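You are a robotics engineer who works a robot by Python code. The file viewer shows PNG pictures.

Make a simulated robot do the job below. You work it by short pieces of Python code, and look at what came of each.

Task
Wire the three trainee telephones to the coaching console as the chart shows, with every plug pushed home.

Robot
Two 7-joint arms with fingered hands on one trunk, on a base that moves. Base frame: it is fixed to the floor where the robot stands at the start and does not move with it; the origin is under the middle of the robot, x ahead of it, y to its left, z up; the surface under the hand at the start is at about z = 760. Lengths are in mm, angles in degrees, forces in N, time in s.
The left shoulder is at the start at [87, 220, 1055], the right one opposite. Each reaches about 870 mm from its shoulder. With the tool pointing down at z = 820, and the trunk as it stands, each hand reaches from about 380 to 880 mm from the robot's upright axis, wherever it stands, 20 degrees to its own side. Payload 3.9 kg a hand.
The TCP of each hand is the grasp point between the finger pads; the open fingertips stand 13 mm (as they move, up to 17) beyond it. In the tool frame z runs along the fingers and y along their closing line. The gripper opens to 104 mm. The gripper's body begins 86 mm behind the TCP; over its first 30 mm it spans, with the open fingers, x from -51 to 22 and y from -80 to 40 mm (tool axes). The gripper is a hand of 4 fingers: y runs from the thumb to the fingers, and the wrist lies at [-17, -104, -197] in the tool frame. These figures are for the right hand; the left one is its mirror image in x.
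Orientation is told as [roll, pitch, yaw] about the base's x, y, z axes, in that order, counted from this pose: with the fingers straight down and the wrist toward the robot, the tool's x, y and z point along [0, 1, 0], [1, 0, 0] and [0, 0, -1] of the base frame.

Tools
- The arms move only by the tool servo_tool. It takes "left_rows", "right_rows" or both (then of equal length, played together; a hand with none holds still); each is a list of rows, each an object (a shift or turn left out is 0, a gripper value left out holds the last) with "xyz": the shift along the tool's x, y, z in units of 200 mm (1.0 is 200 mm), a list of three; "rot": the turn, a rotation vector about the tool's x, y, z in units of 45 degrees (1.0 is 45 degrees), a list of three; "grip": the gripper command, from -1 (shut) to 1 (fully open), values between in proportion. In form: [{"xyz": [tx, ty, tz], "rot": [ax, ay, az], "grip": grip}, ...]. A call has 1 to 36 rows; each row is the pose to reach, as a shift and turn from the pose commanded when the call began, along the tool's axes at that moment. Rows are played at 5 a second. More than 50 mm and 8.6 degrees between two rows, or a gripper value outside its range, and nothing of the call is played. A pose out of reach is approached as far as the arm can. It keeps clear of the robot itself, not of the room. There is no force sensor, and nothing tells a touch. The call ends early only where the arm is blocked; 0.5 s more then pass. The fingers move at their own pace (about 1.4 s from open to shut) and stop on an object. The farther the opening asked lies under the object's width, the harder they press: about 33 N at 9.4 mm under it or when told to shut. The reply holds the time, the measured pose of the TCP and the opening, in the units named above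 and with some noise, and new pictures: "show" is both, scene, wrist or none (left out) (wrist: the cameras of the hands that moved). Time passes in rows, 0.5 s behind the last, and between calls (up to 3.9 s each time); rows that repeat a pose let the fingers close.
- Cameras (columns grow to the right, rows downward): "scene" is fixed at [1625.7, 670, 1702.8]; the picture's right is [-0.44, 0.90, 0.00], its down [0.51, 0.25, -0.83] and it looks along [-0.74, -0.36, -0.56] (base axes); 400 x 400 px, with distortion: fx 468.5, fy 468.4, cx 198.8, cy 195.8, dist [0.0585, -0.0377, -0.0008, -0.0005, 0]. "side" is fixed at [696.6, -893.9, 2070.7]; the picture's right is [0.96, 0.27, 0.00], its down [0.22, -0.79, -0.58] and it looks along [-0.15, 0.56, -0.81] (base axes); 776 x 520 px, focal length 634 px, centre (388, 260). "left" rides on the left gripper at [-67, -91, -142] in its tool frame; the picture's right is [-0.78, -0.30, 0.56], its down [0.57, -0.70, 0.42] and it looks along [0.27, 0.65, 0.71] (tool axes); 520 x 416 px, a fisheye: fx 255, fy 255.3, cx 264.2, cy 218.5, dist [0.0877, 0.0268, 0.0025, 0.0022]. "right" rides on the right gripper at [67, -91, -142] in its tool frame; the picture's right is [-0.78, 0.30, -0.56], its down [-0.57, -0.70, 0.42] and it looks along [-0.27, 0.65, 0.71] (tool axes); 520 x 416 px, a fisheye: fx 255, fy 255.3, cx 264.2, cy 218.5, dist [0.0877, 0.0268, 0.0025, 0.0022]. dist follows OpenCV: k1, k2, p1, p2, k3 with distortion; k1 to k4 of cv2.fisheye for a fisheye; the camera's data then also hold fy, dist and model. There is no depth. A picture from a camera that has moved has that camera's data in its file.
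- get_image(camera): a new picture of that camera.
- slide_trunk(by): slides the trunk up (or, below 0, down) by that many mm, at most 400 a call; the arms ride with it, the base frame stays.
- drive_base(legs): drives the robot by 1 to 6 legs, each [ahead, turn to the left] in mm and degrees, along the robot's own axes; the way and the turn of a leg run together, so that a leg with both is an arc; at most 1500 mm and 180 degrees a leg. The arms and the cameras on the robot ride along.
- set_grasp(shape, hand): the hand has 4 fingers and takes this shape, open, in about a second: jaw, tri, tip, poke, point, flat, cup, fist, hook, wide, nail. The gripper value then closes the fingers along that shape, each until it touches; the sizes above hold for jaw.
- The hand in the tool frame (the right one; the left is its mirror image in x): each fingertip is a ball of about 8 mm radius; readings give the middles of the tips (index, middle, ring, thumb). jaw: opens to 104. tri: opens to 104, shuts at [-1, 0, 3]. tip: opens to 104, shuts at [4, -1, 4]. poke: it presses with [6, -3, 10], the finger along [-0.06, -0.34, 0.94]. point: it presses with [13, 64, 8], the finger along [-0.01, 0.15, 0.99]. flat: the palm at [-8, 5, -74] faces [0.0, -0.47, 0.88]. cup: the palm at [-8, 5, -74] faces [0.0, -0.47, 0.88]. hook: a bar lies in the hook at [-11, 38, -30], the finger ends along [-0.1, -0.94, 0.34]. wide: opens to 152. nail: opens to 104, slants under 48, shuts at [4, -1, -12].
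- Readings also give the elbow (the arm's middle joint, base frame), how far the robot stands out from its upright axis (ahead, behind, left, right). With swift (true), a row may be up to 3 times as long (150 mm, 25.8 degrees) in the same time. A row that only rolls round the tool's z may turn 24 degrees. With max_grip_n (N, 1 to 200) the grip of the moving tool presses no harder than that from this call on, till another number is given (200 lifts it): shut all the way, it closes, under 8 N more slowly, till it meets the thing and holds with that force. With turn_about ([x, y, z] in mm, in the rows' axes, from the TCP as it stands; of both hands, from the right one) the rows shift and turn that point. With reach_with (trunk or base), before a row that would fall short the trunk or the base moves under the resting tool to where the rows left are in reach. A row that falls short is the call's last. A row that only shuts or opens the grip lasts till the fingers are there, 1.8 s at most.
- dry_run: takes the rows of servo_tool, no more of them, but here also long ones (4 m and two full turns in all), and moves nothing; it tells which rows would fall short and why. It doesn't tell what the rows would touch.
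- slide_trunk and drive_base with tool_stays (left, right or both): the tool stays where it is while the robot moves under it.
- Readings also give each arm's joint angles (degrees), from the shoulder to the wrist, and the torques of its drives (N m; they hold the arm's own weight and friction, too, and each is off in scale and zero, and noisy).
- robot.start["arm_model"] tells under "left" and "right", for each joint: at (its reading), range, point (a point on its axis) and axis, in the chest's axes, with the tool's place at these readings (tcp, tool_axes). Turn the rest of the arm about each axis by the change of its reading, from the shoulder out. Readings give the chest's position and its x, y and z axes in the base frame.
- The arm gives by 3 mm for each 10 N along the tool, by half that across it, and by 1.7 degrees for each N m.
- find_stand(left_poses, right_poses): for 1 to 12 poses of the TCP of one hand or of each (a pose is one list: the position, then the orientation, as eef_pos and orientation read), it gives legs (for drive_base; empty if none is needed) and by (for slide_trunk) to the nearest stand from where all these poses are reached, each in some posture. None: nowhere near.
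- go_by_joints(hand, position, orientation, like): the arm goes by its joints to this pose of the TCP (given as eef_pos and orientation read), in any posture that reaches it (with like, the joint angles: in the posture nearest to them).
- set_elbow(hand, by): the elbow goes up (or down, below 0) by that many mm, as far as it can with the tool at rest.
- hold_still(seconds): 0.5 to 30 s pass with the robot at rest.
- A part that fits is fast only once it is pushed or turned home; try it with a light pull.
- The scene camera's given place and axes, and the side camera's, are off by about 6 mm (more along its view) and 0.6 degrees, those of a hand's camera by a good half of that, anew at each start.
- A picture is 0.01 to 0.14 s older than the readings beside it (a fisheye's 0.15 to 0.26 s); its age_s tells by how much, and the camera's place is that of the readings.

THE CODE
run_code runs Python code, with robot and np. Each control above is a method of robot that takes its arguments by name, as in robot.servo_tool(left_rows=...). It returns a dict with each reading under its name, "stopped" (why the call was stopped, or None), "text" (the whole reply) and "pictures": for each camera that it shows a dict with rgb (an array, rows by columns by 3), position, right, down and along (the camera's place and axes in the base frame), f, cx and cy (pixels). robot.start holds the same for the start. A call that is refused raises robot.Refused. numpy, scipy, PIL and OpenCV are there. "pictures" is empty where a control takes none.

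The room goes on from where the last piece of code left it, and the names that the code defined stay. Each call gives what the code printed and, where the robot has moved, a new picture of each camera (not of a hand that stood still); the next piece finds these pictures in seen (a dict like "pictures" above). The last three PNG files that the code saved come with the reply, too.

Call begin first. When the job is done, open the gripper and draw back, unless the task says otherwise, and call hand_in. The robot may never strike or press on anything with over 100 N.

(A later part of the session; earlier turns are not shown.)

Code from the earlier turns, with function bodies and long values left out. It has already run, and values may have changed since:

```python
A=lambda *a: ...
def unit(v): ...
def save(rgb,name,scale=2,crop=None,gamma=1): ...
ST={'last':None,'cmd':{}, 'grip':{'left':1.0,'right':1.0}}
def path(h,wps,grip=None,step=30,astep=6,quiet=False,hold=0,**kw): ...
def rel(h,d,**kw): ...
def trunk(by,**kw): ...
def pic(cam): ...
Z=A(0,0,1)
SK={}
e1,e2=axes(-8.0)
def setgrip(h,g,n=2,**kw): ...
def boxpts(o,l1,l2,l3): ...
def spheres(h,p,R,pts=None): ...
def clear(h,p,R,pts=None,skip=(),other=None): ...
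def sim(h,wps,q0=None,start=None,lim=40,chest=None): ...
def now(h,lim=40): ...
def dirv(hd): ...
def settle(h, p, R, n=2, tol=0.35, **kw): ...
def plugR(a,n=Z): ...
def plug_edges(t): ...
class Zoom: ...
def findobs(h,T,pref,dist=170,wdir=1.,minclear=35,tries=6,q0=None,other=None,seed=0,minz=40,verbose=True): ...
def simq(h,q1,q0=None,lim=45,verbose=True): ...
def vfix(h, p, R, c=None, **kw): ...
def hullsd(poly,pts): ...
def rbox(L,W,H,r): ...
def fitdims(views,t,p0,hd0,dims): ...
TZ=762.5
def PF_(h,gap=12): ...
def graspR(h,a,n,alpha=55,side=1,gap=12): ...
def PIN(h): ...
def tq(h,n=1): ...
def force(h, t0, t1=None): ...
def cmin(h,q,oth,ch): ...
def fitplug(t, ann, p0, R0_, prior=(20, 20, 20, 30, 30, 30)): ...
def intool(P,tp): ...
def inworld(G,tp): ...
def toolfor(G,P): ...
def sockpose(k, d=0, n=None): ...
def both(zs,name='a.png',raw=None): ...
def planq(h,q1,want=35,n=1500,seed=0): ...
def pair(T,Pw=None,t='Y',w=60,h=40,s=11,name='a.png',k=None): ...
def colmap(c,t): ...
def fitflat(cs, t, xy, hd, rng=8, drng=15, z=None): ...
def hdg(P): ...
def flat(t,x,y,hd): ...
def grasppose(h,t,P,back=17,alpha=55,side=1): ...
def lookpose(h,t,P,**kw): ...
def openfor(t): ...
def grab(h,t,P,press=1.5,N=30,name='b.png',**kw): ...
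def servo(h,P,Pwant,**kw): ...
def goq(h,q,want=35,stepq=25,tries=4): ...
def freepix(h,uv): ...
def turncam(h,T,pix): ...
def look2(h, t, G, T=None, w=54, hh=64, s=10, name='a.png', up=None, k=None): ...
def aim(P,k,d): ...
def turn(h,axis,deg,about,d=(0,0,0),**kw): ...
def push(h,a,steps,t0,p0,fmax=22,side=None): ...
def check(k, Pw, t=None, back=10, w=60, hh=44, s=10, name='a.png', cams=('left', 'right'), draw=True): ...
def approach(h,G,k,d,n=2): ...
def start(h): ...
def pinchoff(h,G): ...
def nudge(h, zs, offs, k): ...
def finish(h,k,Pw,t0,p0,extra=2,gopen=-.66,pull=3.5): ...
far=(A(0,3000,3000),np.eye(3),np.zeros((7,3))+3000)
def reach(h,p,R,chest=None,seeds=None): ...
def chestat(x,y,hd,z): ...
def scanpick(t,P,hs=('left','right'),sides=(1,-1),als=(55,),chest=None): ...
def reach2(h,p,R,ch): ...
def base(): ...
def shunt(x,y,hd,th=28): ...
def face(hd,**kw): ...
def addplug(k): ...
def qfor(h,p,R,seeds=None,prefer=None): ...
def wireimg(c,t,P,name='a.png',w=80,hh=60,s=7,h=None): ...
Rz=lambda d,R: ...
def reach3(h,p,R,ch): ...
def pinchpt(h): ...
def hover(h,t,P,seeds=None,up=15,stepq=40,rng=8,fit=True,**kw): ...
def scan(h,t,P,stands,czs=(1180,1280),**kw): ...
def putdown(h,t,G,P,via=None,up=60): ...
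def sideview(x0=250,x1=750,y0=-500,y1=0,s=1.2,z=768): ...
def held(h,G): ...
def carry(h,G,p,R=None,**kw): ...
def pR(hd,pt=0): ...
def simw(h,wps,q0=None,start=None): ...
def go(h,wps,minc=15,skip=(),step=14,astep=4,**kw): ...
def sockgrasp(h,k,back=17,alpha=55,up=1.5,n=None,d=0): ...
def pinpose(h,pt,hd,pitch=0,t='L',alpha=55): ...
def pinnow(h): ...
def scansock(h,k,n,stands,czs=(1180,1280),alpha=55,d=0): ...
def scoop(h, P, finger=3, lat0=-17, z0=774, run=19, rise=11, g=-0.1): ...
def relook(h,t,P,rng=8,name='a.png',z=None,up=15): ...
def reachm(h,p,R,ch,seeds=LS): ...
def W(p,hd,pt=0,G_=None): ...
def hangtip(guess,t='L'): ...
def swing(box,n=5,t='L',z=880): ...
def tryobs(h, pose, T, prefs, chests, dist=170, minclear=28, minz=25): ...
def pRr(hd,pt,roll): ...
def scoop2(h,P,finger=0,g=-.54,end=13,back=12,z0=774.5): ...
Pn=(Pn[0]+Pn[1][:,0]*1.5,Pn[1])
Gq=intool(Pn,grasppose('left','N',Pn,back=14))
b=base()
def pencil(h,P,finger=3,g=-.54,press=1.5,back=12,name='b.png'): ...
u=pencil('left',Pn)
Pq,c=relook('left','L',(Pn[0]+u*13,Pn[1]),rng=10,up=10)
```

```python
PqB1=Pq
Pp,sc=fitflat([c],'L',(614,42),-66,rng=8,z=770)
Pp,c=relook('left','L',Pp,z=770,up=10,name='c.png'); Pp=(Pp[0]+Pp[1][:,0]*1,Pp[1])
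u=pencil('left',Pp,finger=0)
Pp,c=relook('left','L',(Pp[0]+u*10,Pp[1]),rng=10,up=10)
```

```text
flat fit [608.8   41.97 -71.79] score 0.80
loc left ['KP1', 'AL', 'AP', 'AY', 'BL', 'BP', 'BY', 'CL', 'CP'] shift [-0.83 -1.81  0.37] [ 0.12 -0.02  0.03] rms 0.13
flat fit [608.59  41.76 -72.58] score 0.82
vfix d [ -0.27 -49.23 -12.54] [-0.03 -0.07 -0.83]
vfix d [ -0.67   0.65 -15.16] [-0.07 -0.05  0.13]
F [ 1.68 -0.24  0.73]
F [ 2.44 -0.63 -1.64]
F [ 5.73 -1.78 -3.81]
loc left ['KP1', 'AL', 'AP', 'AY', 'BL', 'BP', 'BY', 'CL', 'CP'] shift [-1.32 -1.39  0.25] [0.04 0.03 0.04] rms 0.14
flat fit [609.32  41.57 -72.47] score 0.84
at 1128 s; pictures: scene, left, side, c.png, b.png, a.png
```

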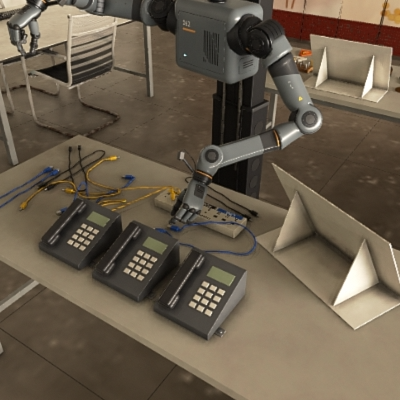

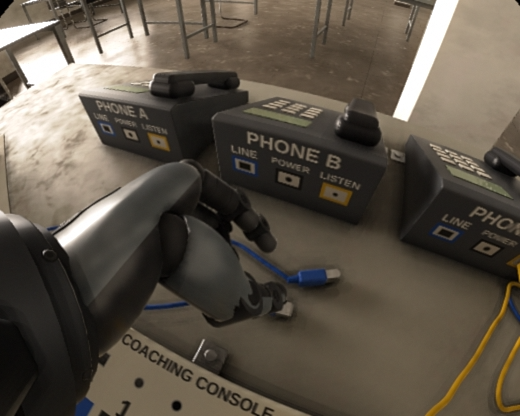

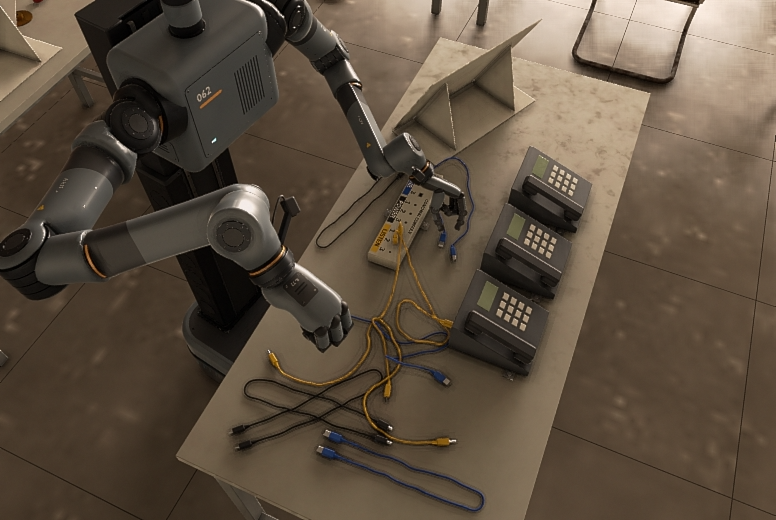

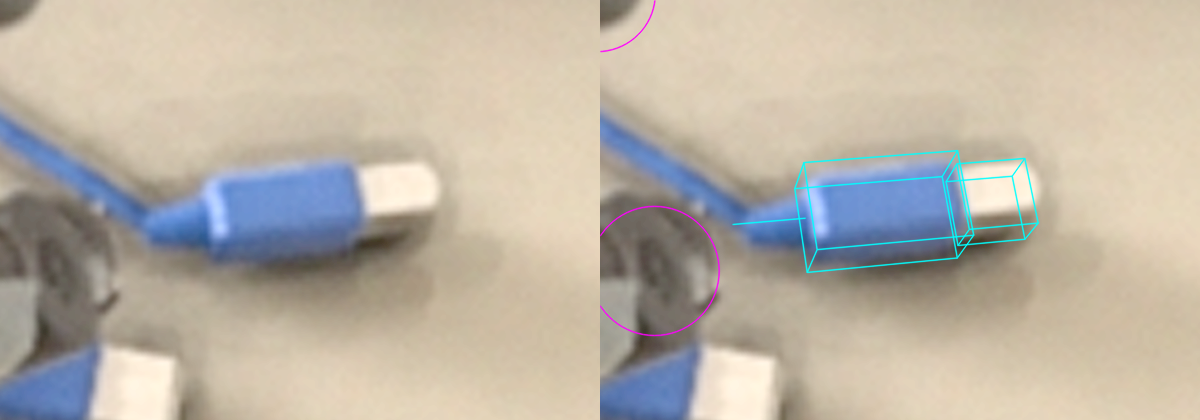

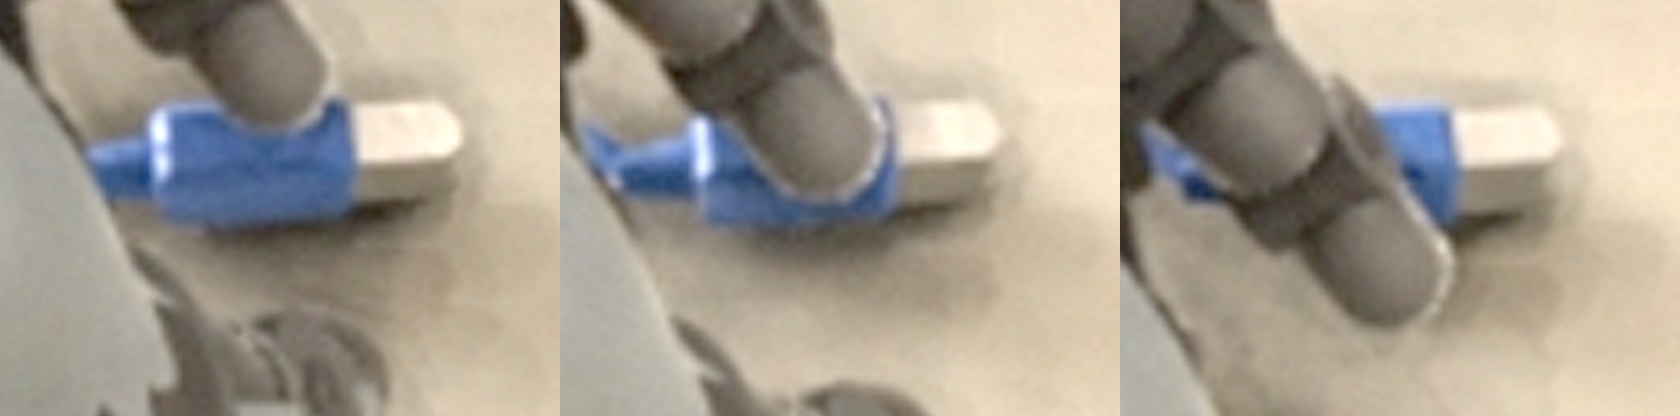

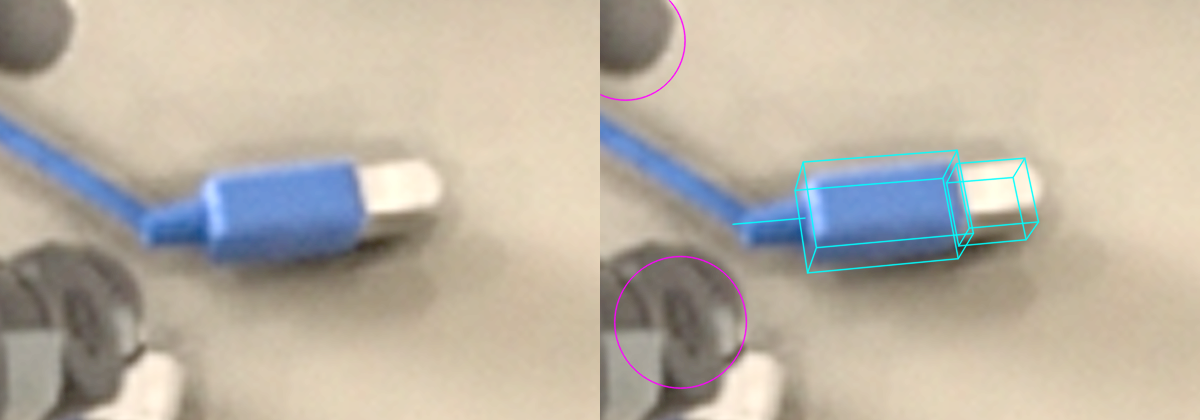

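```python
Pp,sc=fitflat([c],'L',Pp[0],hdg(Pp),rng=3,z=770); Pp=(Pp[0]+Pp[1][:,0]*1.5,Pp[1])
u=pencil('left',Pp,finger=0,press=3.2)
Pp,c=relook('left','L',(Pp[0]+u*8,Pp[1]),rng=10,up=10)
```

```text
flat fit [608.5   41.81 -72.63] score 0.85
vfix d [  7.48 -43.08 -12.85] [-0.01  0.1  -0.23]
vfix d [ -0.09   0.3  -14.8 ] [-0.08  0.04  0.27]
F [-0.47  0.88  4.62]
F [-0.82  0.98  1.78]
F [ 1.34 -0.16  0.01]
loc left ['KP1', 'AL', 'AP', 'AY', 'BL', 'BP', 'BY', 'CL', 'CP'] shift [ 0.58 -0.89  0.45] [0.11 0.   0.04] rms 0.15
flat fit [607.31  42.35 -69.05] score 0.83
at 1144 s; pictures: scene, side, b.png, a.png
```

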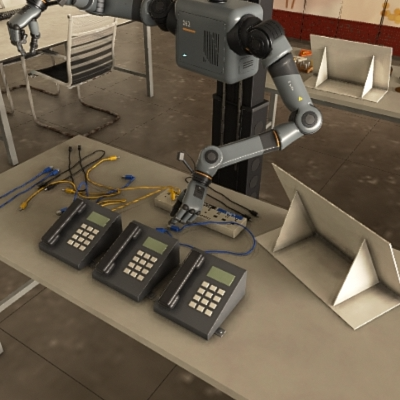

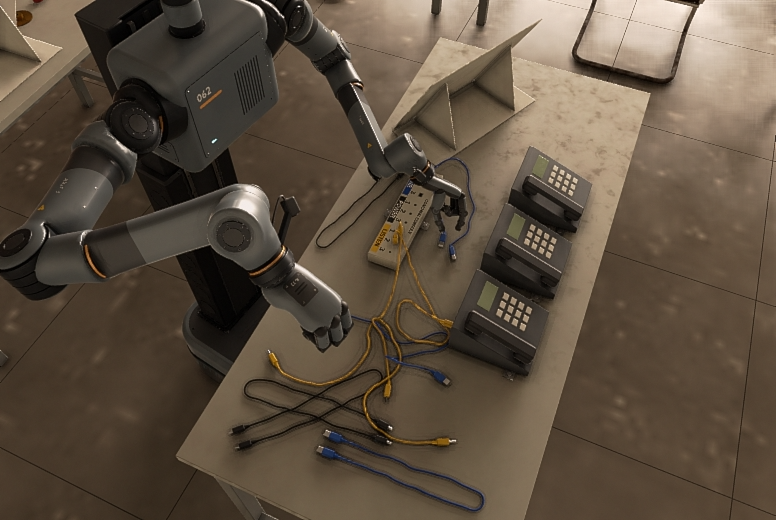

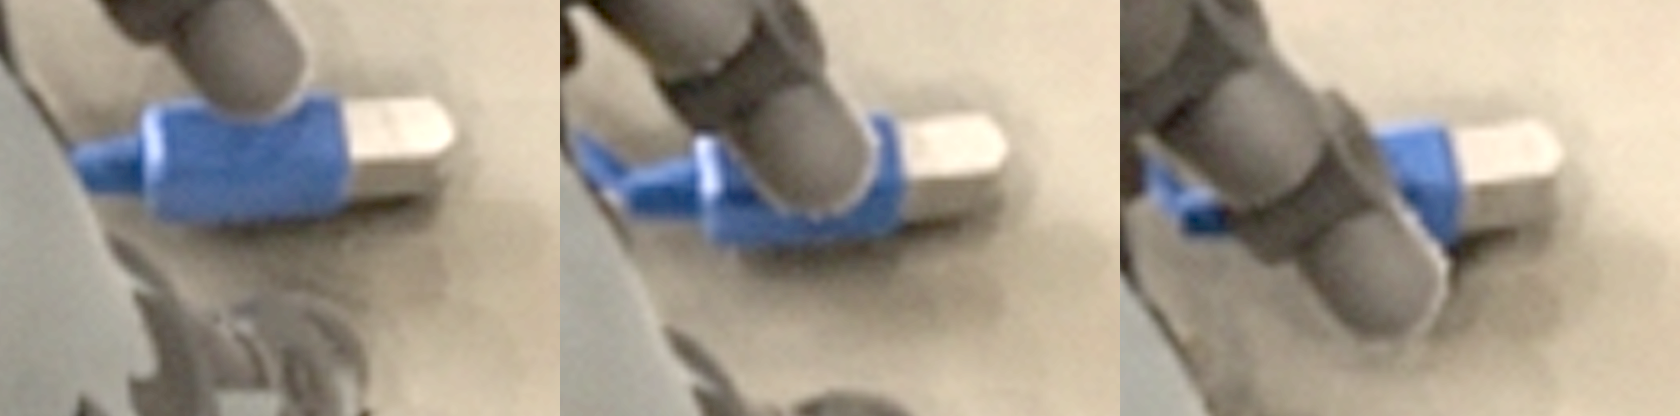

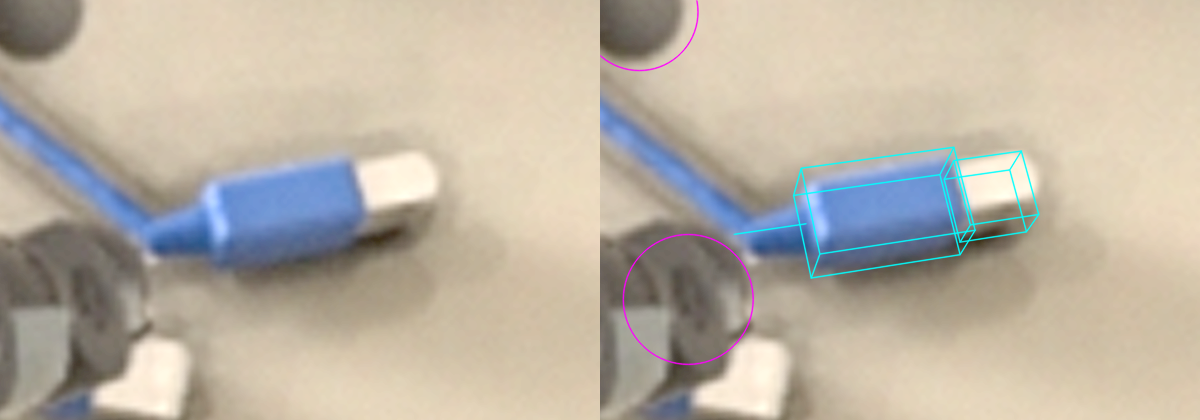

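```python
def pencil(h,P,finger=3,g=-.54,z=19.3,back=12,name='b.png',l0=-1.5,l1=25):
    r=setgrip(h,g,n=3); tips=A(r[h+'_fingertips']); p,R=grasppose(h,'L',P)
    a=P[1][:,0]; u=R@(tips[0]-tips[3]); u=u-a*(u@a); u[2]=0; u=unit(u)*(1 if finger==3 else -1)
    s=P[0]-a*back; s[2]=TZ; p=s-R@tips[finger]
    vfix(h,p+Z*42+u*l0,R,step=12); vfix(h,p+Z*27+u*l0,R,step=5); o=ST['cmd'][h][0]-u*l0-Z*27; t0=tq(h,2); zs=[]
    for seg in ([(l0,z)],[(10,z+.5)],[(18,z),(l1,z-2)]):
        path(h,[(o+u*l+Z*dz,None) for l,dz in seg],step=1.3,quiet=True,hold=1); print('F',force(h,t0))
        c=pic(h); zs.append(Zoom(c,s+u*8+Z*8,w=70,h=52,s=8))
    rel(h,(0,0,25),step=5,quiet=True); both(zs,name)
    return u
Pp,sc=fitflat([c],'L',Pp[0],hdg(Pp),rng=3,z=770); Pp=(Pp[0]+Pp[1][:,0]*1.5,Pp[1])
u=pencil('left',Pp,finger=0,z=18.8)
Pp,c=relook('left','L',(Pp[0]+u*8,Pp[1]),rng=10,up=10)
```

```text
flat fit [606.51  42.6  -69.17] score 0.82
vfix d [  0.74 -43.48 -11.77] [-0.08  0.07  3.24]
vfix d [  1.81  -0.51 -15.55] [-0.05  0.08  0.22]
F [0.   1.15 5.45]
F [ 0.09 -1.13  3.11]
F [ 2.67 -0.71 -1.21]
loc left ['KP1', 'KP2', 'AL', 'AP', 'AY', 'BL', 'BP', 'BY', 'CL', 'CP'] shift [-1.03 -0.95  0.15] [ 0.04  0.03 -0.03] rms 0.13
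flat fit [603.28  40.5  -69.33] score 0.84
at 1159 s; pictures: scene, left, side, b.png, a.png
```

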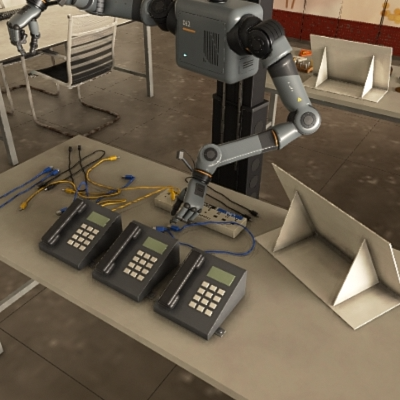

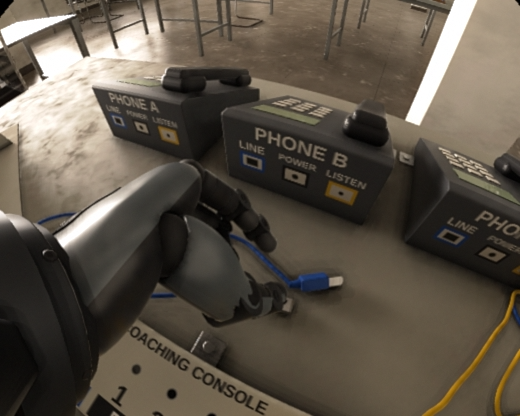

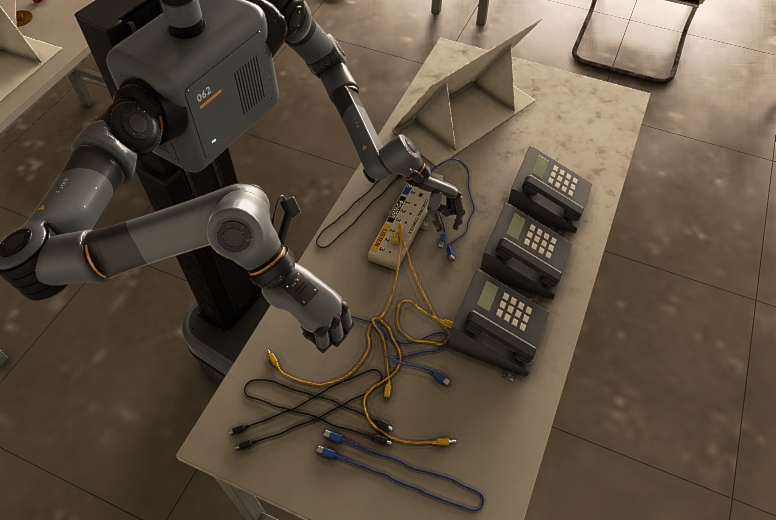

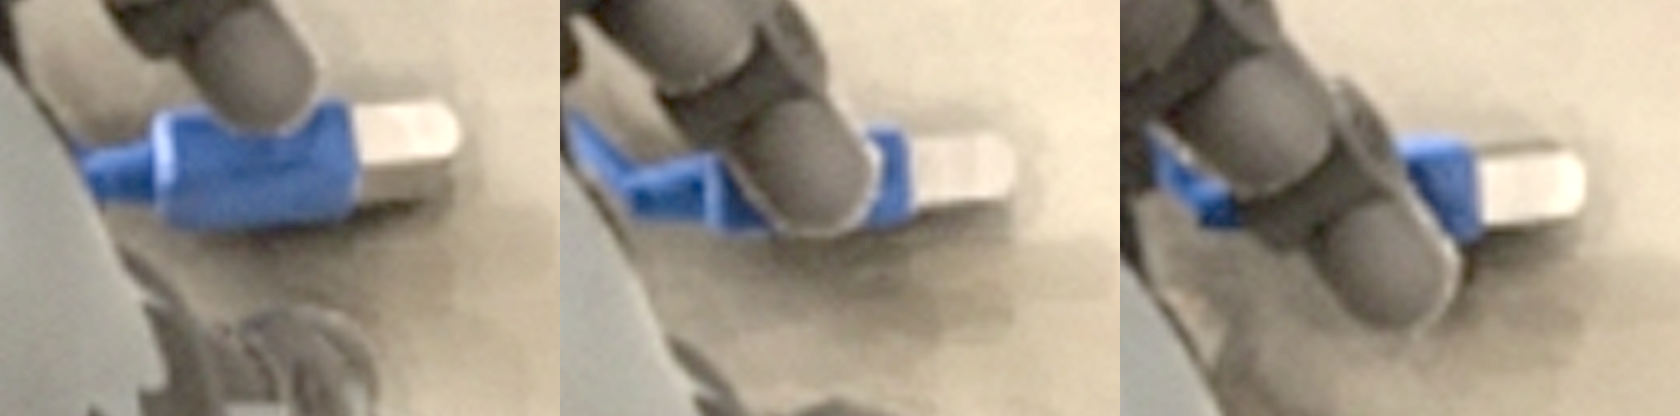

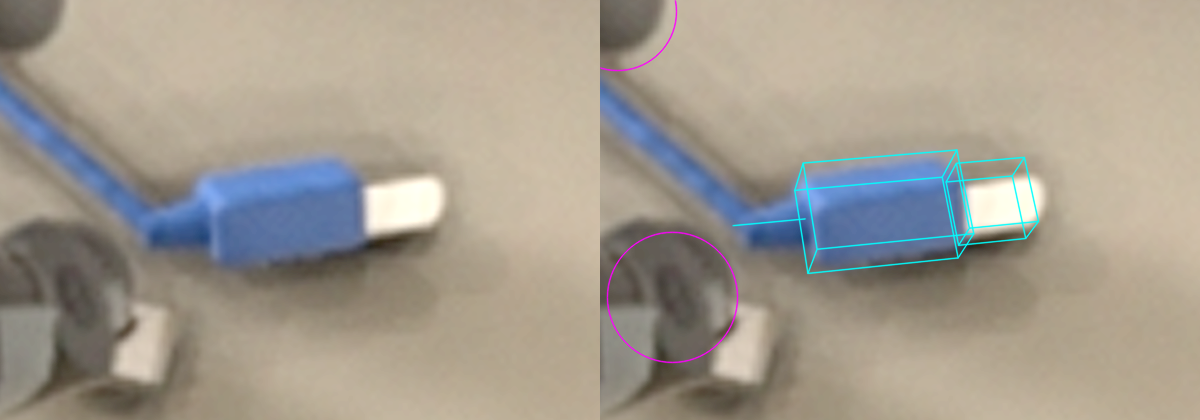

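```python
Pp,sc=fitflat([c],'L',Pp[0],hdg(Pp),rng=3,z=771); Pp=(Pp[0]+Pp[1][:,0]*1.5,Pp[1])
u=pencil('left',Pp,finger=0,z=18.5,l0=-7,l1=22)
Pp,c=relook('left','L',(Pp[0]+u*6,Pp[1]),rng=10,up=10)
```

```text
flat fit [601.99  40.79 -69.65] score 0.84
vfix d [  8.48 -43.34 -12.12] [-0.03  0.1  -0.24]
vfix d [  0.66   0.59 -16.46] [-0.08  0.04 -0.3 ]
F [-0.52  0.43  0.83]
F [-0.04  0.44  0.45]
F [3.81 0.56 1.49]
loc left ['KP1', 'KP2', 'AL', 'AP', 'AY', 'BL', 'BP', 'BY', 'CL', 'CP'] shift [-0.35 -1.69 -0.74] [0.06 0.   0.07] rms 0.12
flat fit [572.07  38.41 -96.28] score 0.80
at 1175 s; pictures: scene, side, b.png, a.png
```

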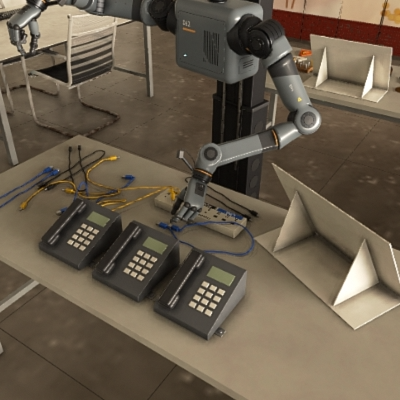

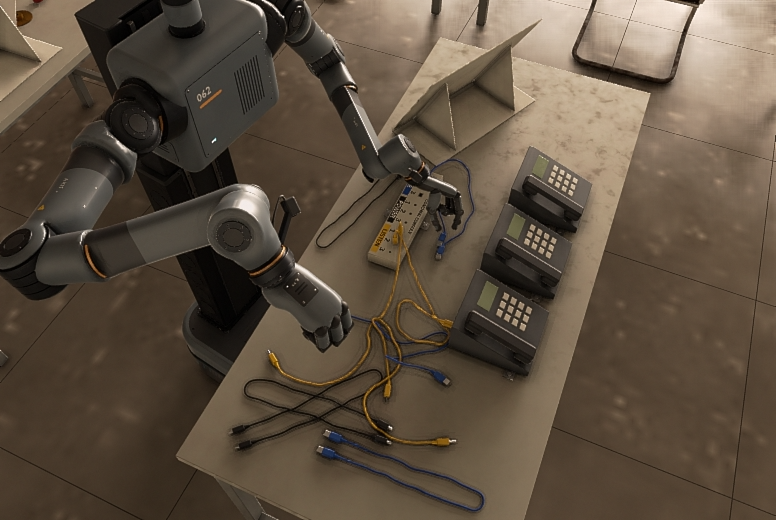

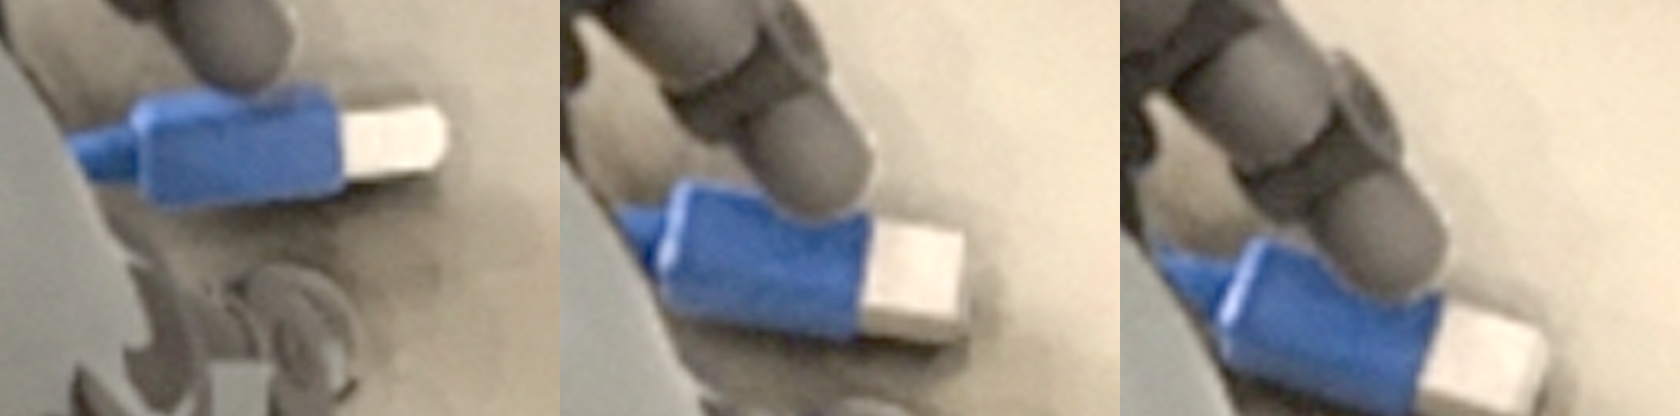

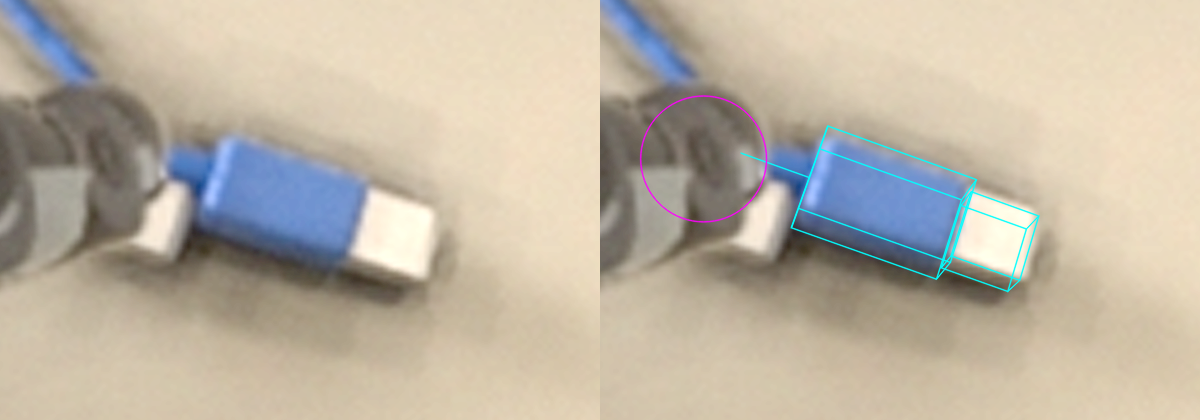

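```python
Pp,c=relook('left','L',Pp,rng=4,up=10)
print({k:v for k,v in clear('left',*grasppose('left','L',Pp,back=15)).items() if v[0]<40})
setgrip('left',-.58,n=2)
G=grab('left','L',Pp,back=15,press=1.8,lift=30)
```

```text
loc left ['KY3', 'AL', 'AP', 'AY', 'BP', 'BY', 'CL', 'CP'] shift [-1.82 -2.54  0.71] [0.28 0.01 0.01] rms 0.04
flat fit [571.68  38.47 -97.6 ] score 0.86
{'console': (28, 'hand7'), 'plugKY2': (31, 'hand6'), 'plugKY1': (13, 'hand7'), 'table': (14, 'hand11')}
vfix d [ -2.22 -39.55 -23.71] [-0.08  0.07 -1.32]
vfix d [ -0.05   0.33 -17.24] [-0.09 -0.28 -0.22]
vfix d [ 0.23 -0.2  -7.65] [0.06 0.18 0.2 ]
F [-3.11  2.21  5.84]
tool off [-0.05 -0.62  0.3 ]
gaps 9.0 9.4 8.8
at 1189 s; pictures: scene, left, side, a.png, b.png
```

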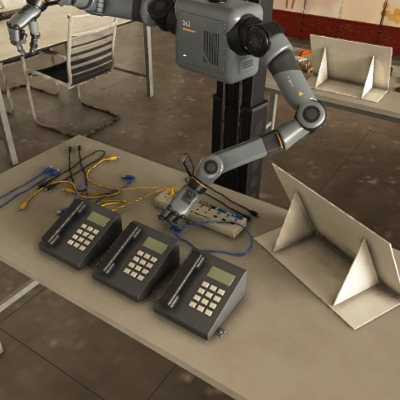

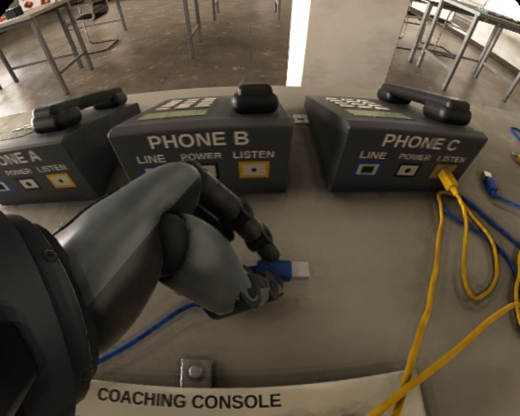

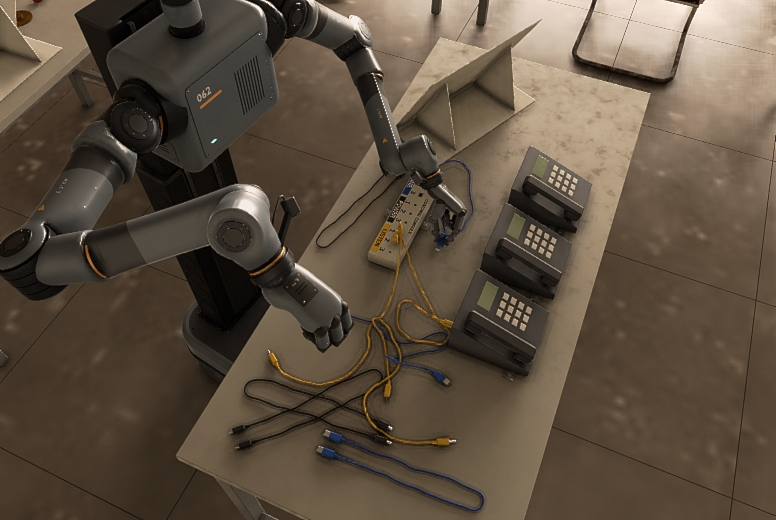

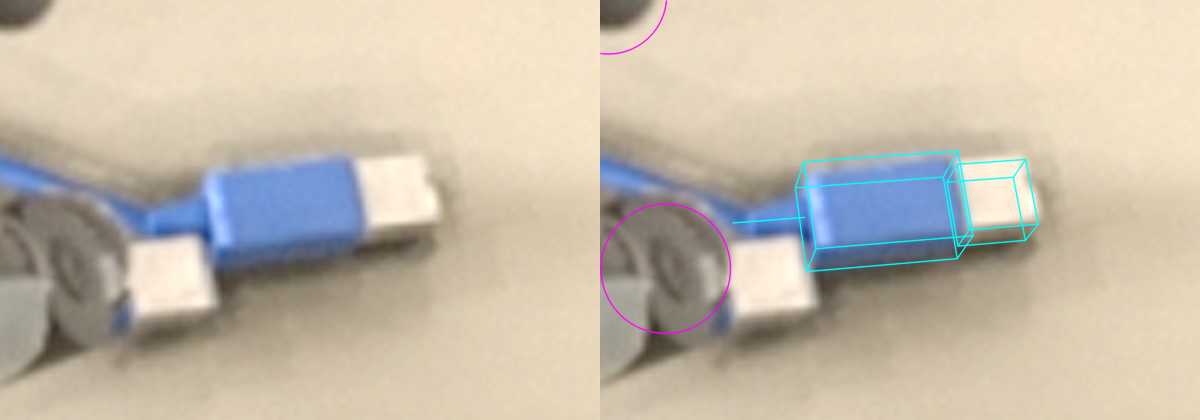

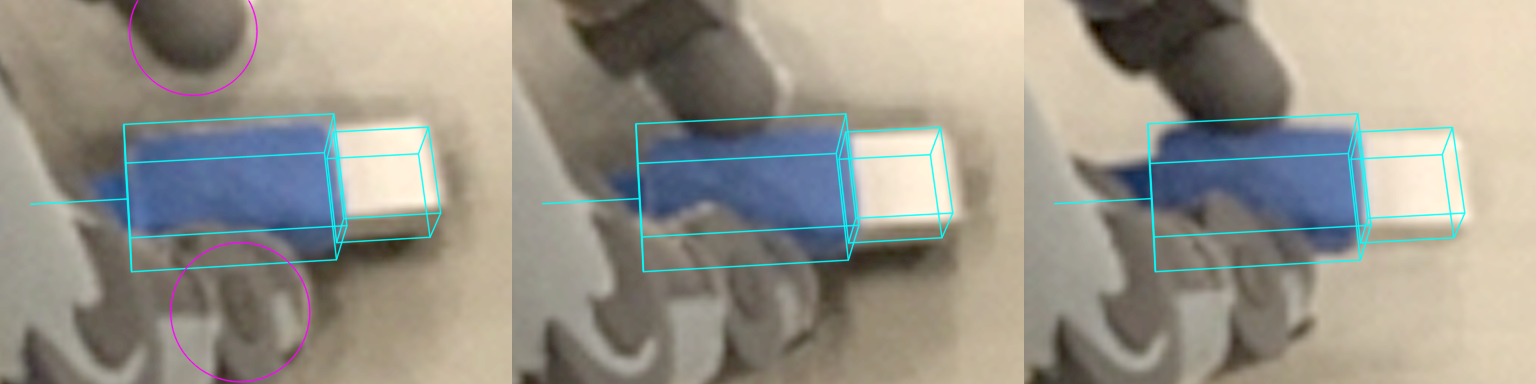

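```python
k='BL'
wps=[W((600,70,850),-85,0),W((640,130,850),-35,0),toolfor(G,sockpose(k,35))]
go('left',wps,step=12,astep=4)
q=findobs('right',SK[k]-e1*18,(-.15,-.9,.4),dist=160,minclear=30,minz=30,wdir=1.2)
```

```text
sim left err 0 margin 24 [  8.   6. -15.  78. -36. -84. 148.] {'plugKY2': (32, 'hand16'), 'plugKY1': (22, 'hand7')}
left t 1194.7 pos [642.4 154.5 806.7] rpy [-34.4   7.1  96.1] gap 8.9 err [-1.68  1.2   2.31] [-0.15  0.25 -0.  ] 
   q [  9.5  16.6 -26.5  80.7 -23.7 -89.  155.7] elbow [ 241.4  241.5 1004.2] stopped None
obs right cost 4.2 q [ 53.  10. -65.  53. 100. -49.  52.] cam [593. -81. 984.] d 307 dir [-0.28 -0.75  0.6 ] pix [173. 152.] {'phoneC': (37, 'hand4'), 'plugKY2': (35, 'hand5'), 'plugCY': (35, 'hand14'), 'plugKY1': (35, 'hand5'), 'table': (34, 'hand11')}
at 1195 s; pictures: scene, left, side
```

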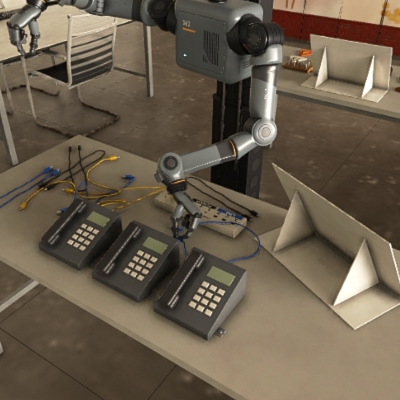

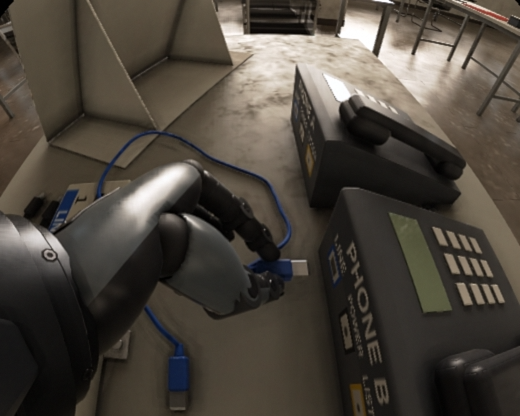

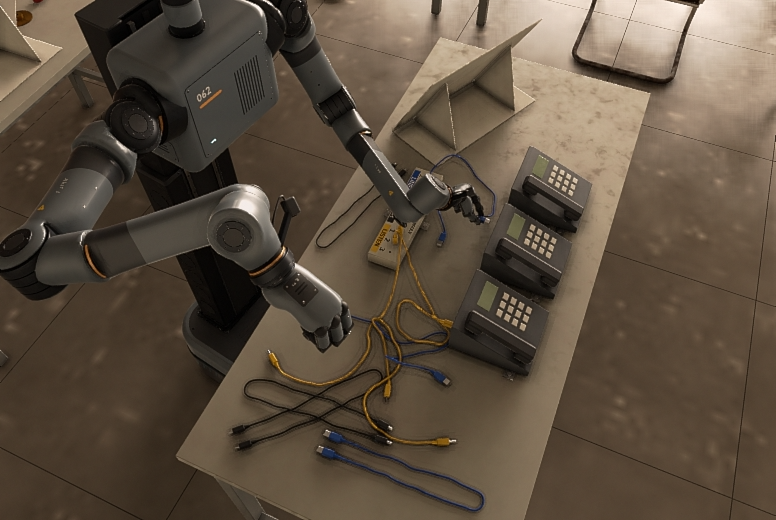

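```python
b=base(); pf=ST['cmd']['left']
out=tryobs('left',pf,SK[k]-e1*18,[(-.15,-.9,.35)],[(b[0],b[1],-17,1180),(b[0],b[1],0,1180),(b[0],b[1],0,1276),(b[0],b[1],12,1220)],dist=160,minclear=25,minz=25)
```

```text
chest (np.float64(10.8), np.float64(12.6), -17, 1180) worker err 0 margin 21 [  9.   2. -10.  91. -40. -94. 135.]
obs right cost 2.1 q [ 59.  -5. -39.  45.  76. -84. 131.] cam [681. -62. 924.] d 244 dir [ 0.   -0.86  0.51] pix [115. 274.] {'console': (45, 'hand13'), 'phoneB': (46, 'hand18'), 'phoneC': (40, 'hand16'), 'hsC': (30, 'hand17'), 'plugKY2': (30, 'hand13'), 'plugKY1': (31, 'hand11'), 'table': (30, 'hand2'), 'other': (35, 'hand5/hand15')}
chest (np.float64(10.8), np.float64(12.6), 0, 1180) worker err 0 margin 21 [ 24.  -0. -29.  75. -32. -94. 142.]
obs right cost 2.3 q [ 45.  27. -44.  79.  87. -83. 117.] cam [669. -40. 944.] d 237 dir [-0.05 -0.79  0.61] pix [ 73. 190.] {'console': (45, 'hand11'), 'phoneB': (47, 'hand15'), 'hsB': (32, 'hand18'), 'phoneC': (38, 'hand16'), 'hsC': (29, 'hand17'), 'plugKY2': (30, 'hand11'), 'plugKY1': (33, 'hand12'), 'table': (30, 'hand2'), 'other': (35, 'hand6/hand16')}
chest (np.float64(10.8), np.float64(12.6), 0, 1276) worker err 0 margin 20 [ 24.  -1. -31.  59. -32. -81. 152.]
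obs right cost 2.1 q [ 29.   2. -13.  64.  56. -85. 100.] cam [658. -72. 934.] d 259 dir [-0.09 -0.85  0.52] pix [110. 203.] {'console': (45, 'hand11'), 'phoneC': (42, 'hand16'), 'hsC': (30, 'hand19'), 'plugKY2': (30, 'hand11'), 'plugCY': (44, 'hand15'), 'plugKY1': (30, 'hand11'), 'table': (29, 'hand2'), 'other': (35, 'hand5/hand15')}
chest (np.float64(10.8), np.float64(12.6), 12, 1220) worker err 0 margin 18 [ 36.  -5. -46.  56. -20. -86. 152.]
obs right cost 6.2 q [ 45.  54. -62.  89. 103. -55. -11.] cam [530. -73. 972.] d 318 dir [-0.47 -0.7   0.54] pix [359. 110.] {'console': (40, 'hand5'), 'phoneB': (30, 'hand14'), 'hsB': (44, 'hand14'), 'phoneC': (29, 'hand15'), 'hsC': (30, 'hand17'), 'plugKY2': (30, 'hand5'), 'plugKY1': (30, 'hand0'), 'table': (44, 'hand11'), 'other': (47, 'hand18/hand17')}
at 1195 s; pictures: none, as the robot has not moved
```

```python
trunk(-95,tool_stays='left')
q=findobs('right',SK[k]-e1*18,(-.15,-.9,.35),dist=160,minclear=25,minz=28,wdir=1.3,q0=out[0][1])
goq('right',q,want=30,stepq=25)
zo,zw,P,tp=look2('left','L',G)
```

```text
trunk [13.0, 10.3, 1180.5] None
obs right cost 1.7 q [ 60.  -5. -40.  44.  79. -84. 131.] cam [681. -62. 925.] d 245 dir [ 0.   -0.86  0.51] pix [114. 267.] {'console': (45, 'hand13'), 'phoneB': (46, 'hand18'), 'phoneC': (41, 'hand18'), 'hsC': (30, 'hand17'), 'plugKY2': (30, 'hand13'), 'plugKY1': (30, 'hand11'), 'table': (33, 'hand2'), 'other': (35, 'hand5/hand7')}
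goq vias 2 clear 17
right t 1203.8 pos [588.7  60.2 831.8] rpy [ -55.6   63.1 -148.7] gap 15.2 err [ 0.57 -0.6  -0.24] [ 0.15 -0.14  0.22] 
   q [ 63.8  -0.9 -52.1  44.7  92.2 -78.9 130.7] elbow [ 293.7 -225.5 1062.7] stopped None
right clear {'hsC': (29, 'hand17')}
no sockets seen
loc right ['KL2'] shift [ 0.14  0.04 -0.12] [ 0.01 -0.02  0.01] rms 0.00
pred right {'tip': [446.0, 345.0], 'base': [328.0, 328.0], 'rear': [80.0, 293.0], 'boot': [-12.0, 279.0]}
pred left {'tip': [446.0, 328.0], 'base': [329.0, 322.0], 'rear': [69.0, 310.0], 'boot': [-34.0, 305.0]}
at 1205 s; pictures: scene, right, side, a.png
```

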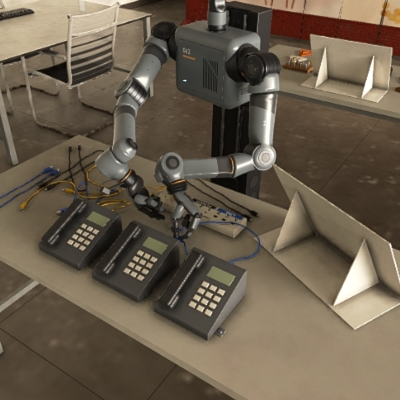

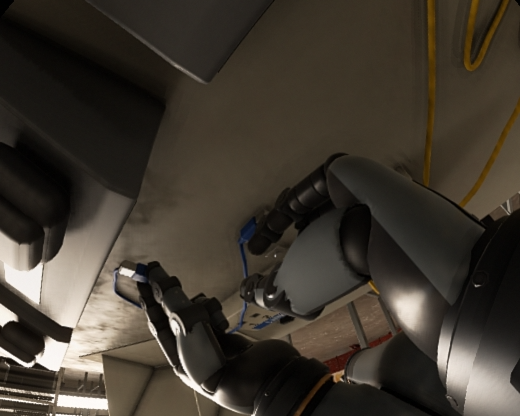

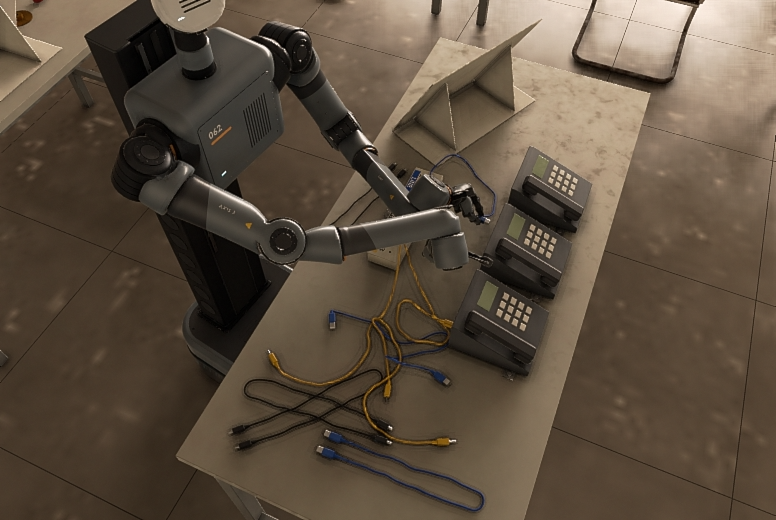

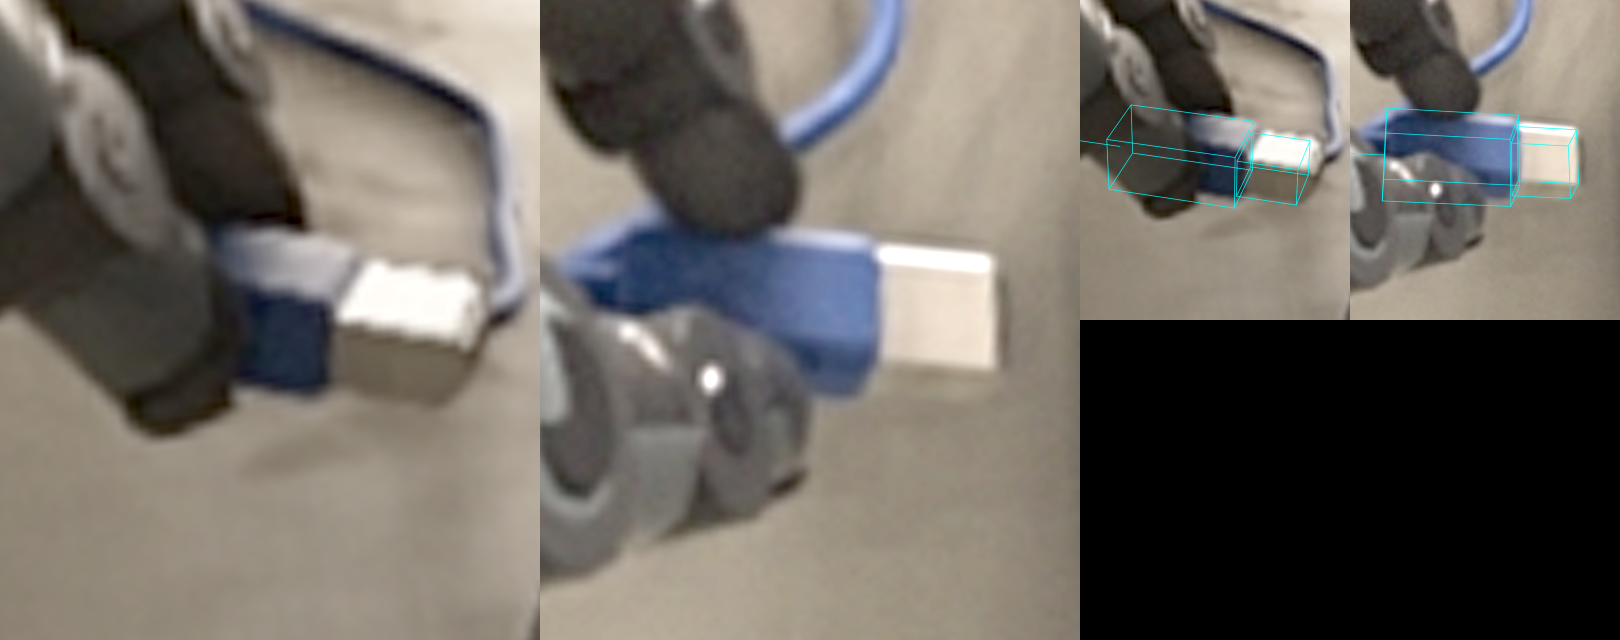

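```python
for pref in ((-.45,-.8,.35),(-.6,-.7,.3)):
    q=findobs('right',SK[k]-e1*10,pref,dist=200,minclear=25,minz=28,wdir=2.2,tries=12)
```

```text
obs right cost 2.1 q [ 46.  13. -54.  70.  16. -11. -10.] cam [554. -93. 914.] d 298 dir [-0.45 -0.81  0.38] pix [108.  81.] {'phoneB': (42, 'hand0'), 'hsB': (29, 'hand1'), 'phoneC': (30, 'hand5'), 'hsC': (41, 'hand15')}
obs right cost 3.2 q [ 60.  27. -82.  85.  48. -21.   8.] cam [466. -71. 909.] d 330 dir [-0.67 -0.66  0.33] pix [265. 158.] {'phoneB': (30, 'hand11'), 'hsB': (44, 'hand11'), 'phoneC': (30, 'hand11'), 'plugKY2': (35, 'hand15'), 'table': (47, 'hand6'), 'other': (35, 'hand14/hand17')}
at 1205 s; pictures: none, as the robot has not moved
```

```python
P1=fitplug('L',[(zo,'tip',461,339),(zo,'base',342,321),(zw,'tip',458,322),(zw,'base',340,316)],*P,prior=(3,3,3,2,4,4)); G=intool(P1,tp)
q=findobs('right',SK[k]-e1*10,(-.45,-.8,.35),dist=200,minclear=25,minz=28,wdir=2.2,tries=3,q0=[46,13,-54,70,16,-11,-10])
goq('right',q,want=30,stepq=25)
Pw=approach('left',G,k,15); zs=check(k,Pw)
```

```text
fit dx [ 1.21  0.59  0.56 -0.    0.39 -0.  ] res mm [-0.1  0.  -0.1  0.1  0.1 -0.   0.2 -0.1]
obs right cost 1.4 q [ 46.  13. -54.  70.  16. -11. -10.] cam [554. -93. 914.] d 298 dir [-0.45 -0.81  0.38] pix [106.  82.] {'phoneB': (42, 'hand0'), 'hsB': (29, 'hand1'), 'phoneC': (30, 'hand5'), 'hsC': (41, 'hand15')}
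goq vias 2 clear 17
right t 1212.7 pos [733.7 -53.9 905. ] rpy [-44.6 -28.9  66.8] gap 15.2 err [ 2.38 -0.55 -1.48] [ 0.06 -0.01  0.2 ] 
   q [ 46.7  13.1 -55.5  69.3  13.8  -9.9  -6.5] elbow [ 234.7 -301.5 1001. ] stopped None
right clear {'hsB': (27, 'hand2'), 'phoneC': (27, 'hand5')}
servo d [19.99 -2.89 -1.32] [ 0.1  -0.68  0.13]
not localised
at 1216 s; pictures: scene, right, left, side, a.png
```

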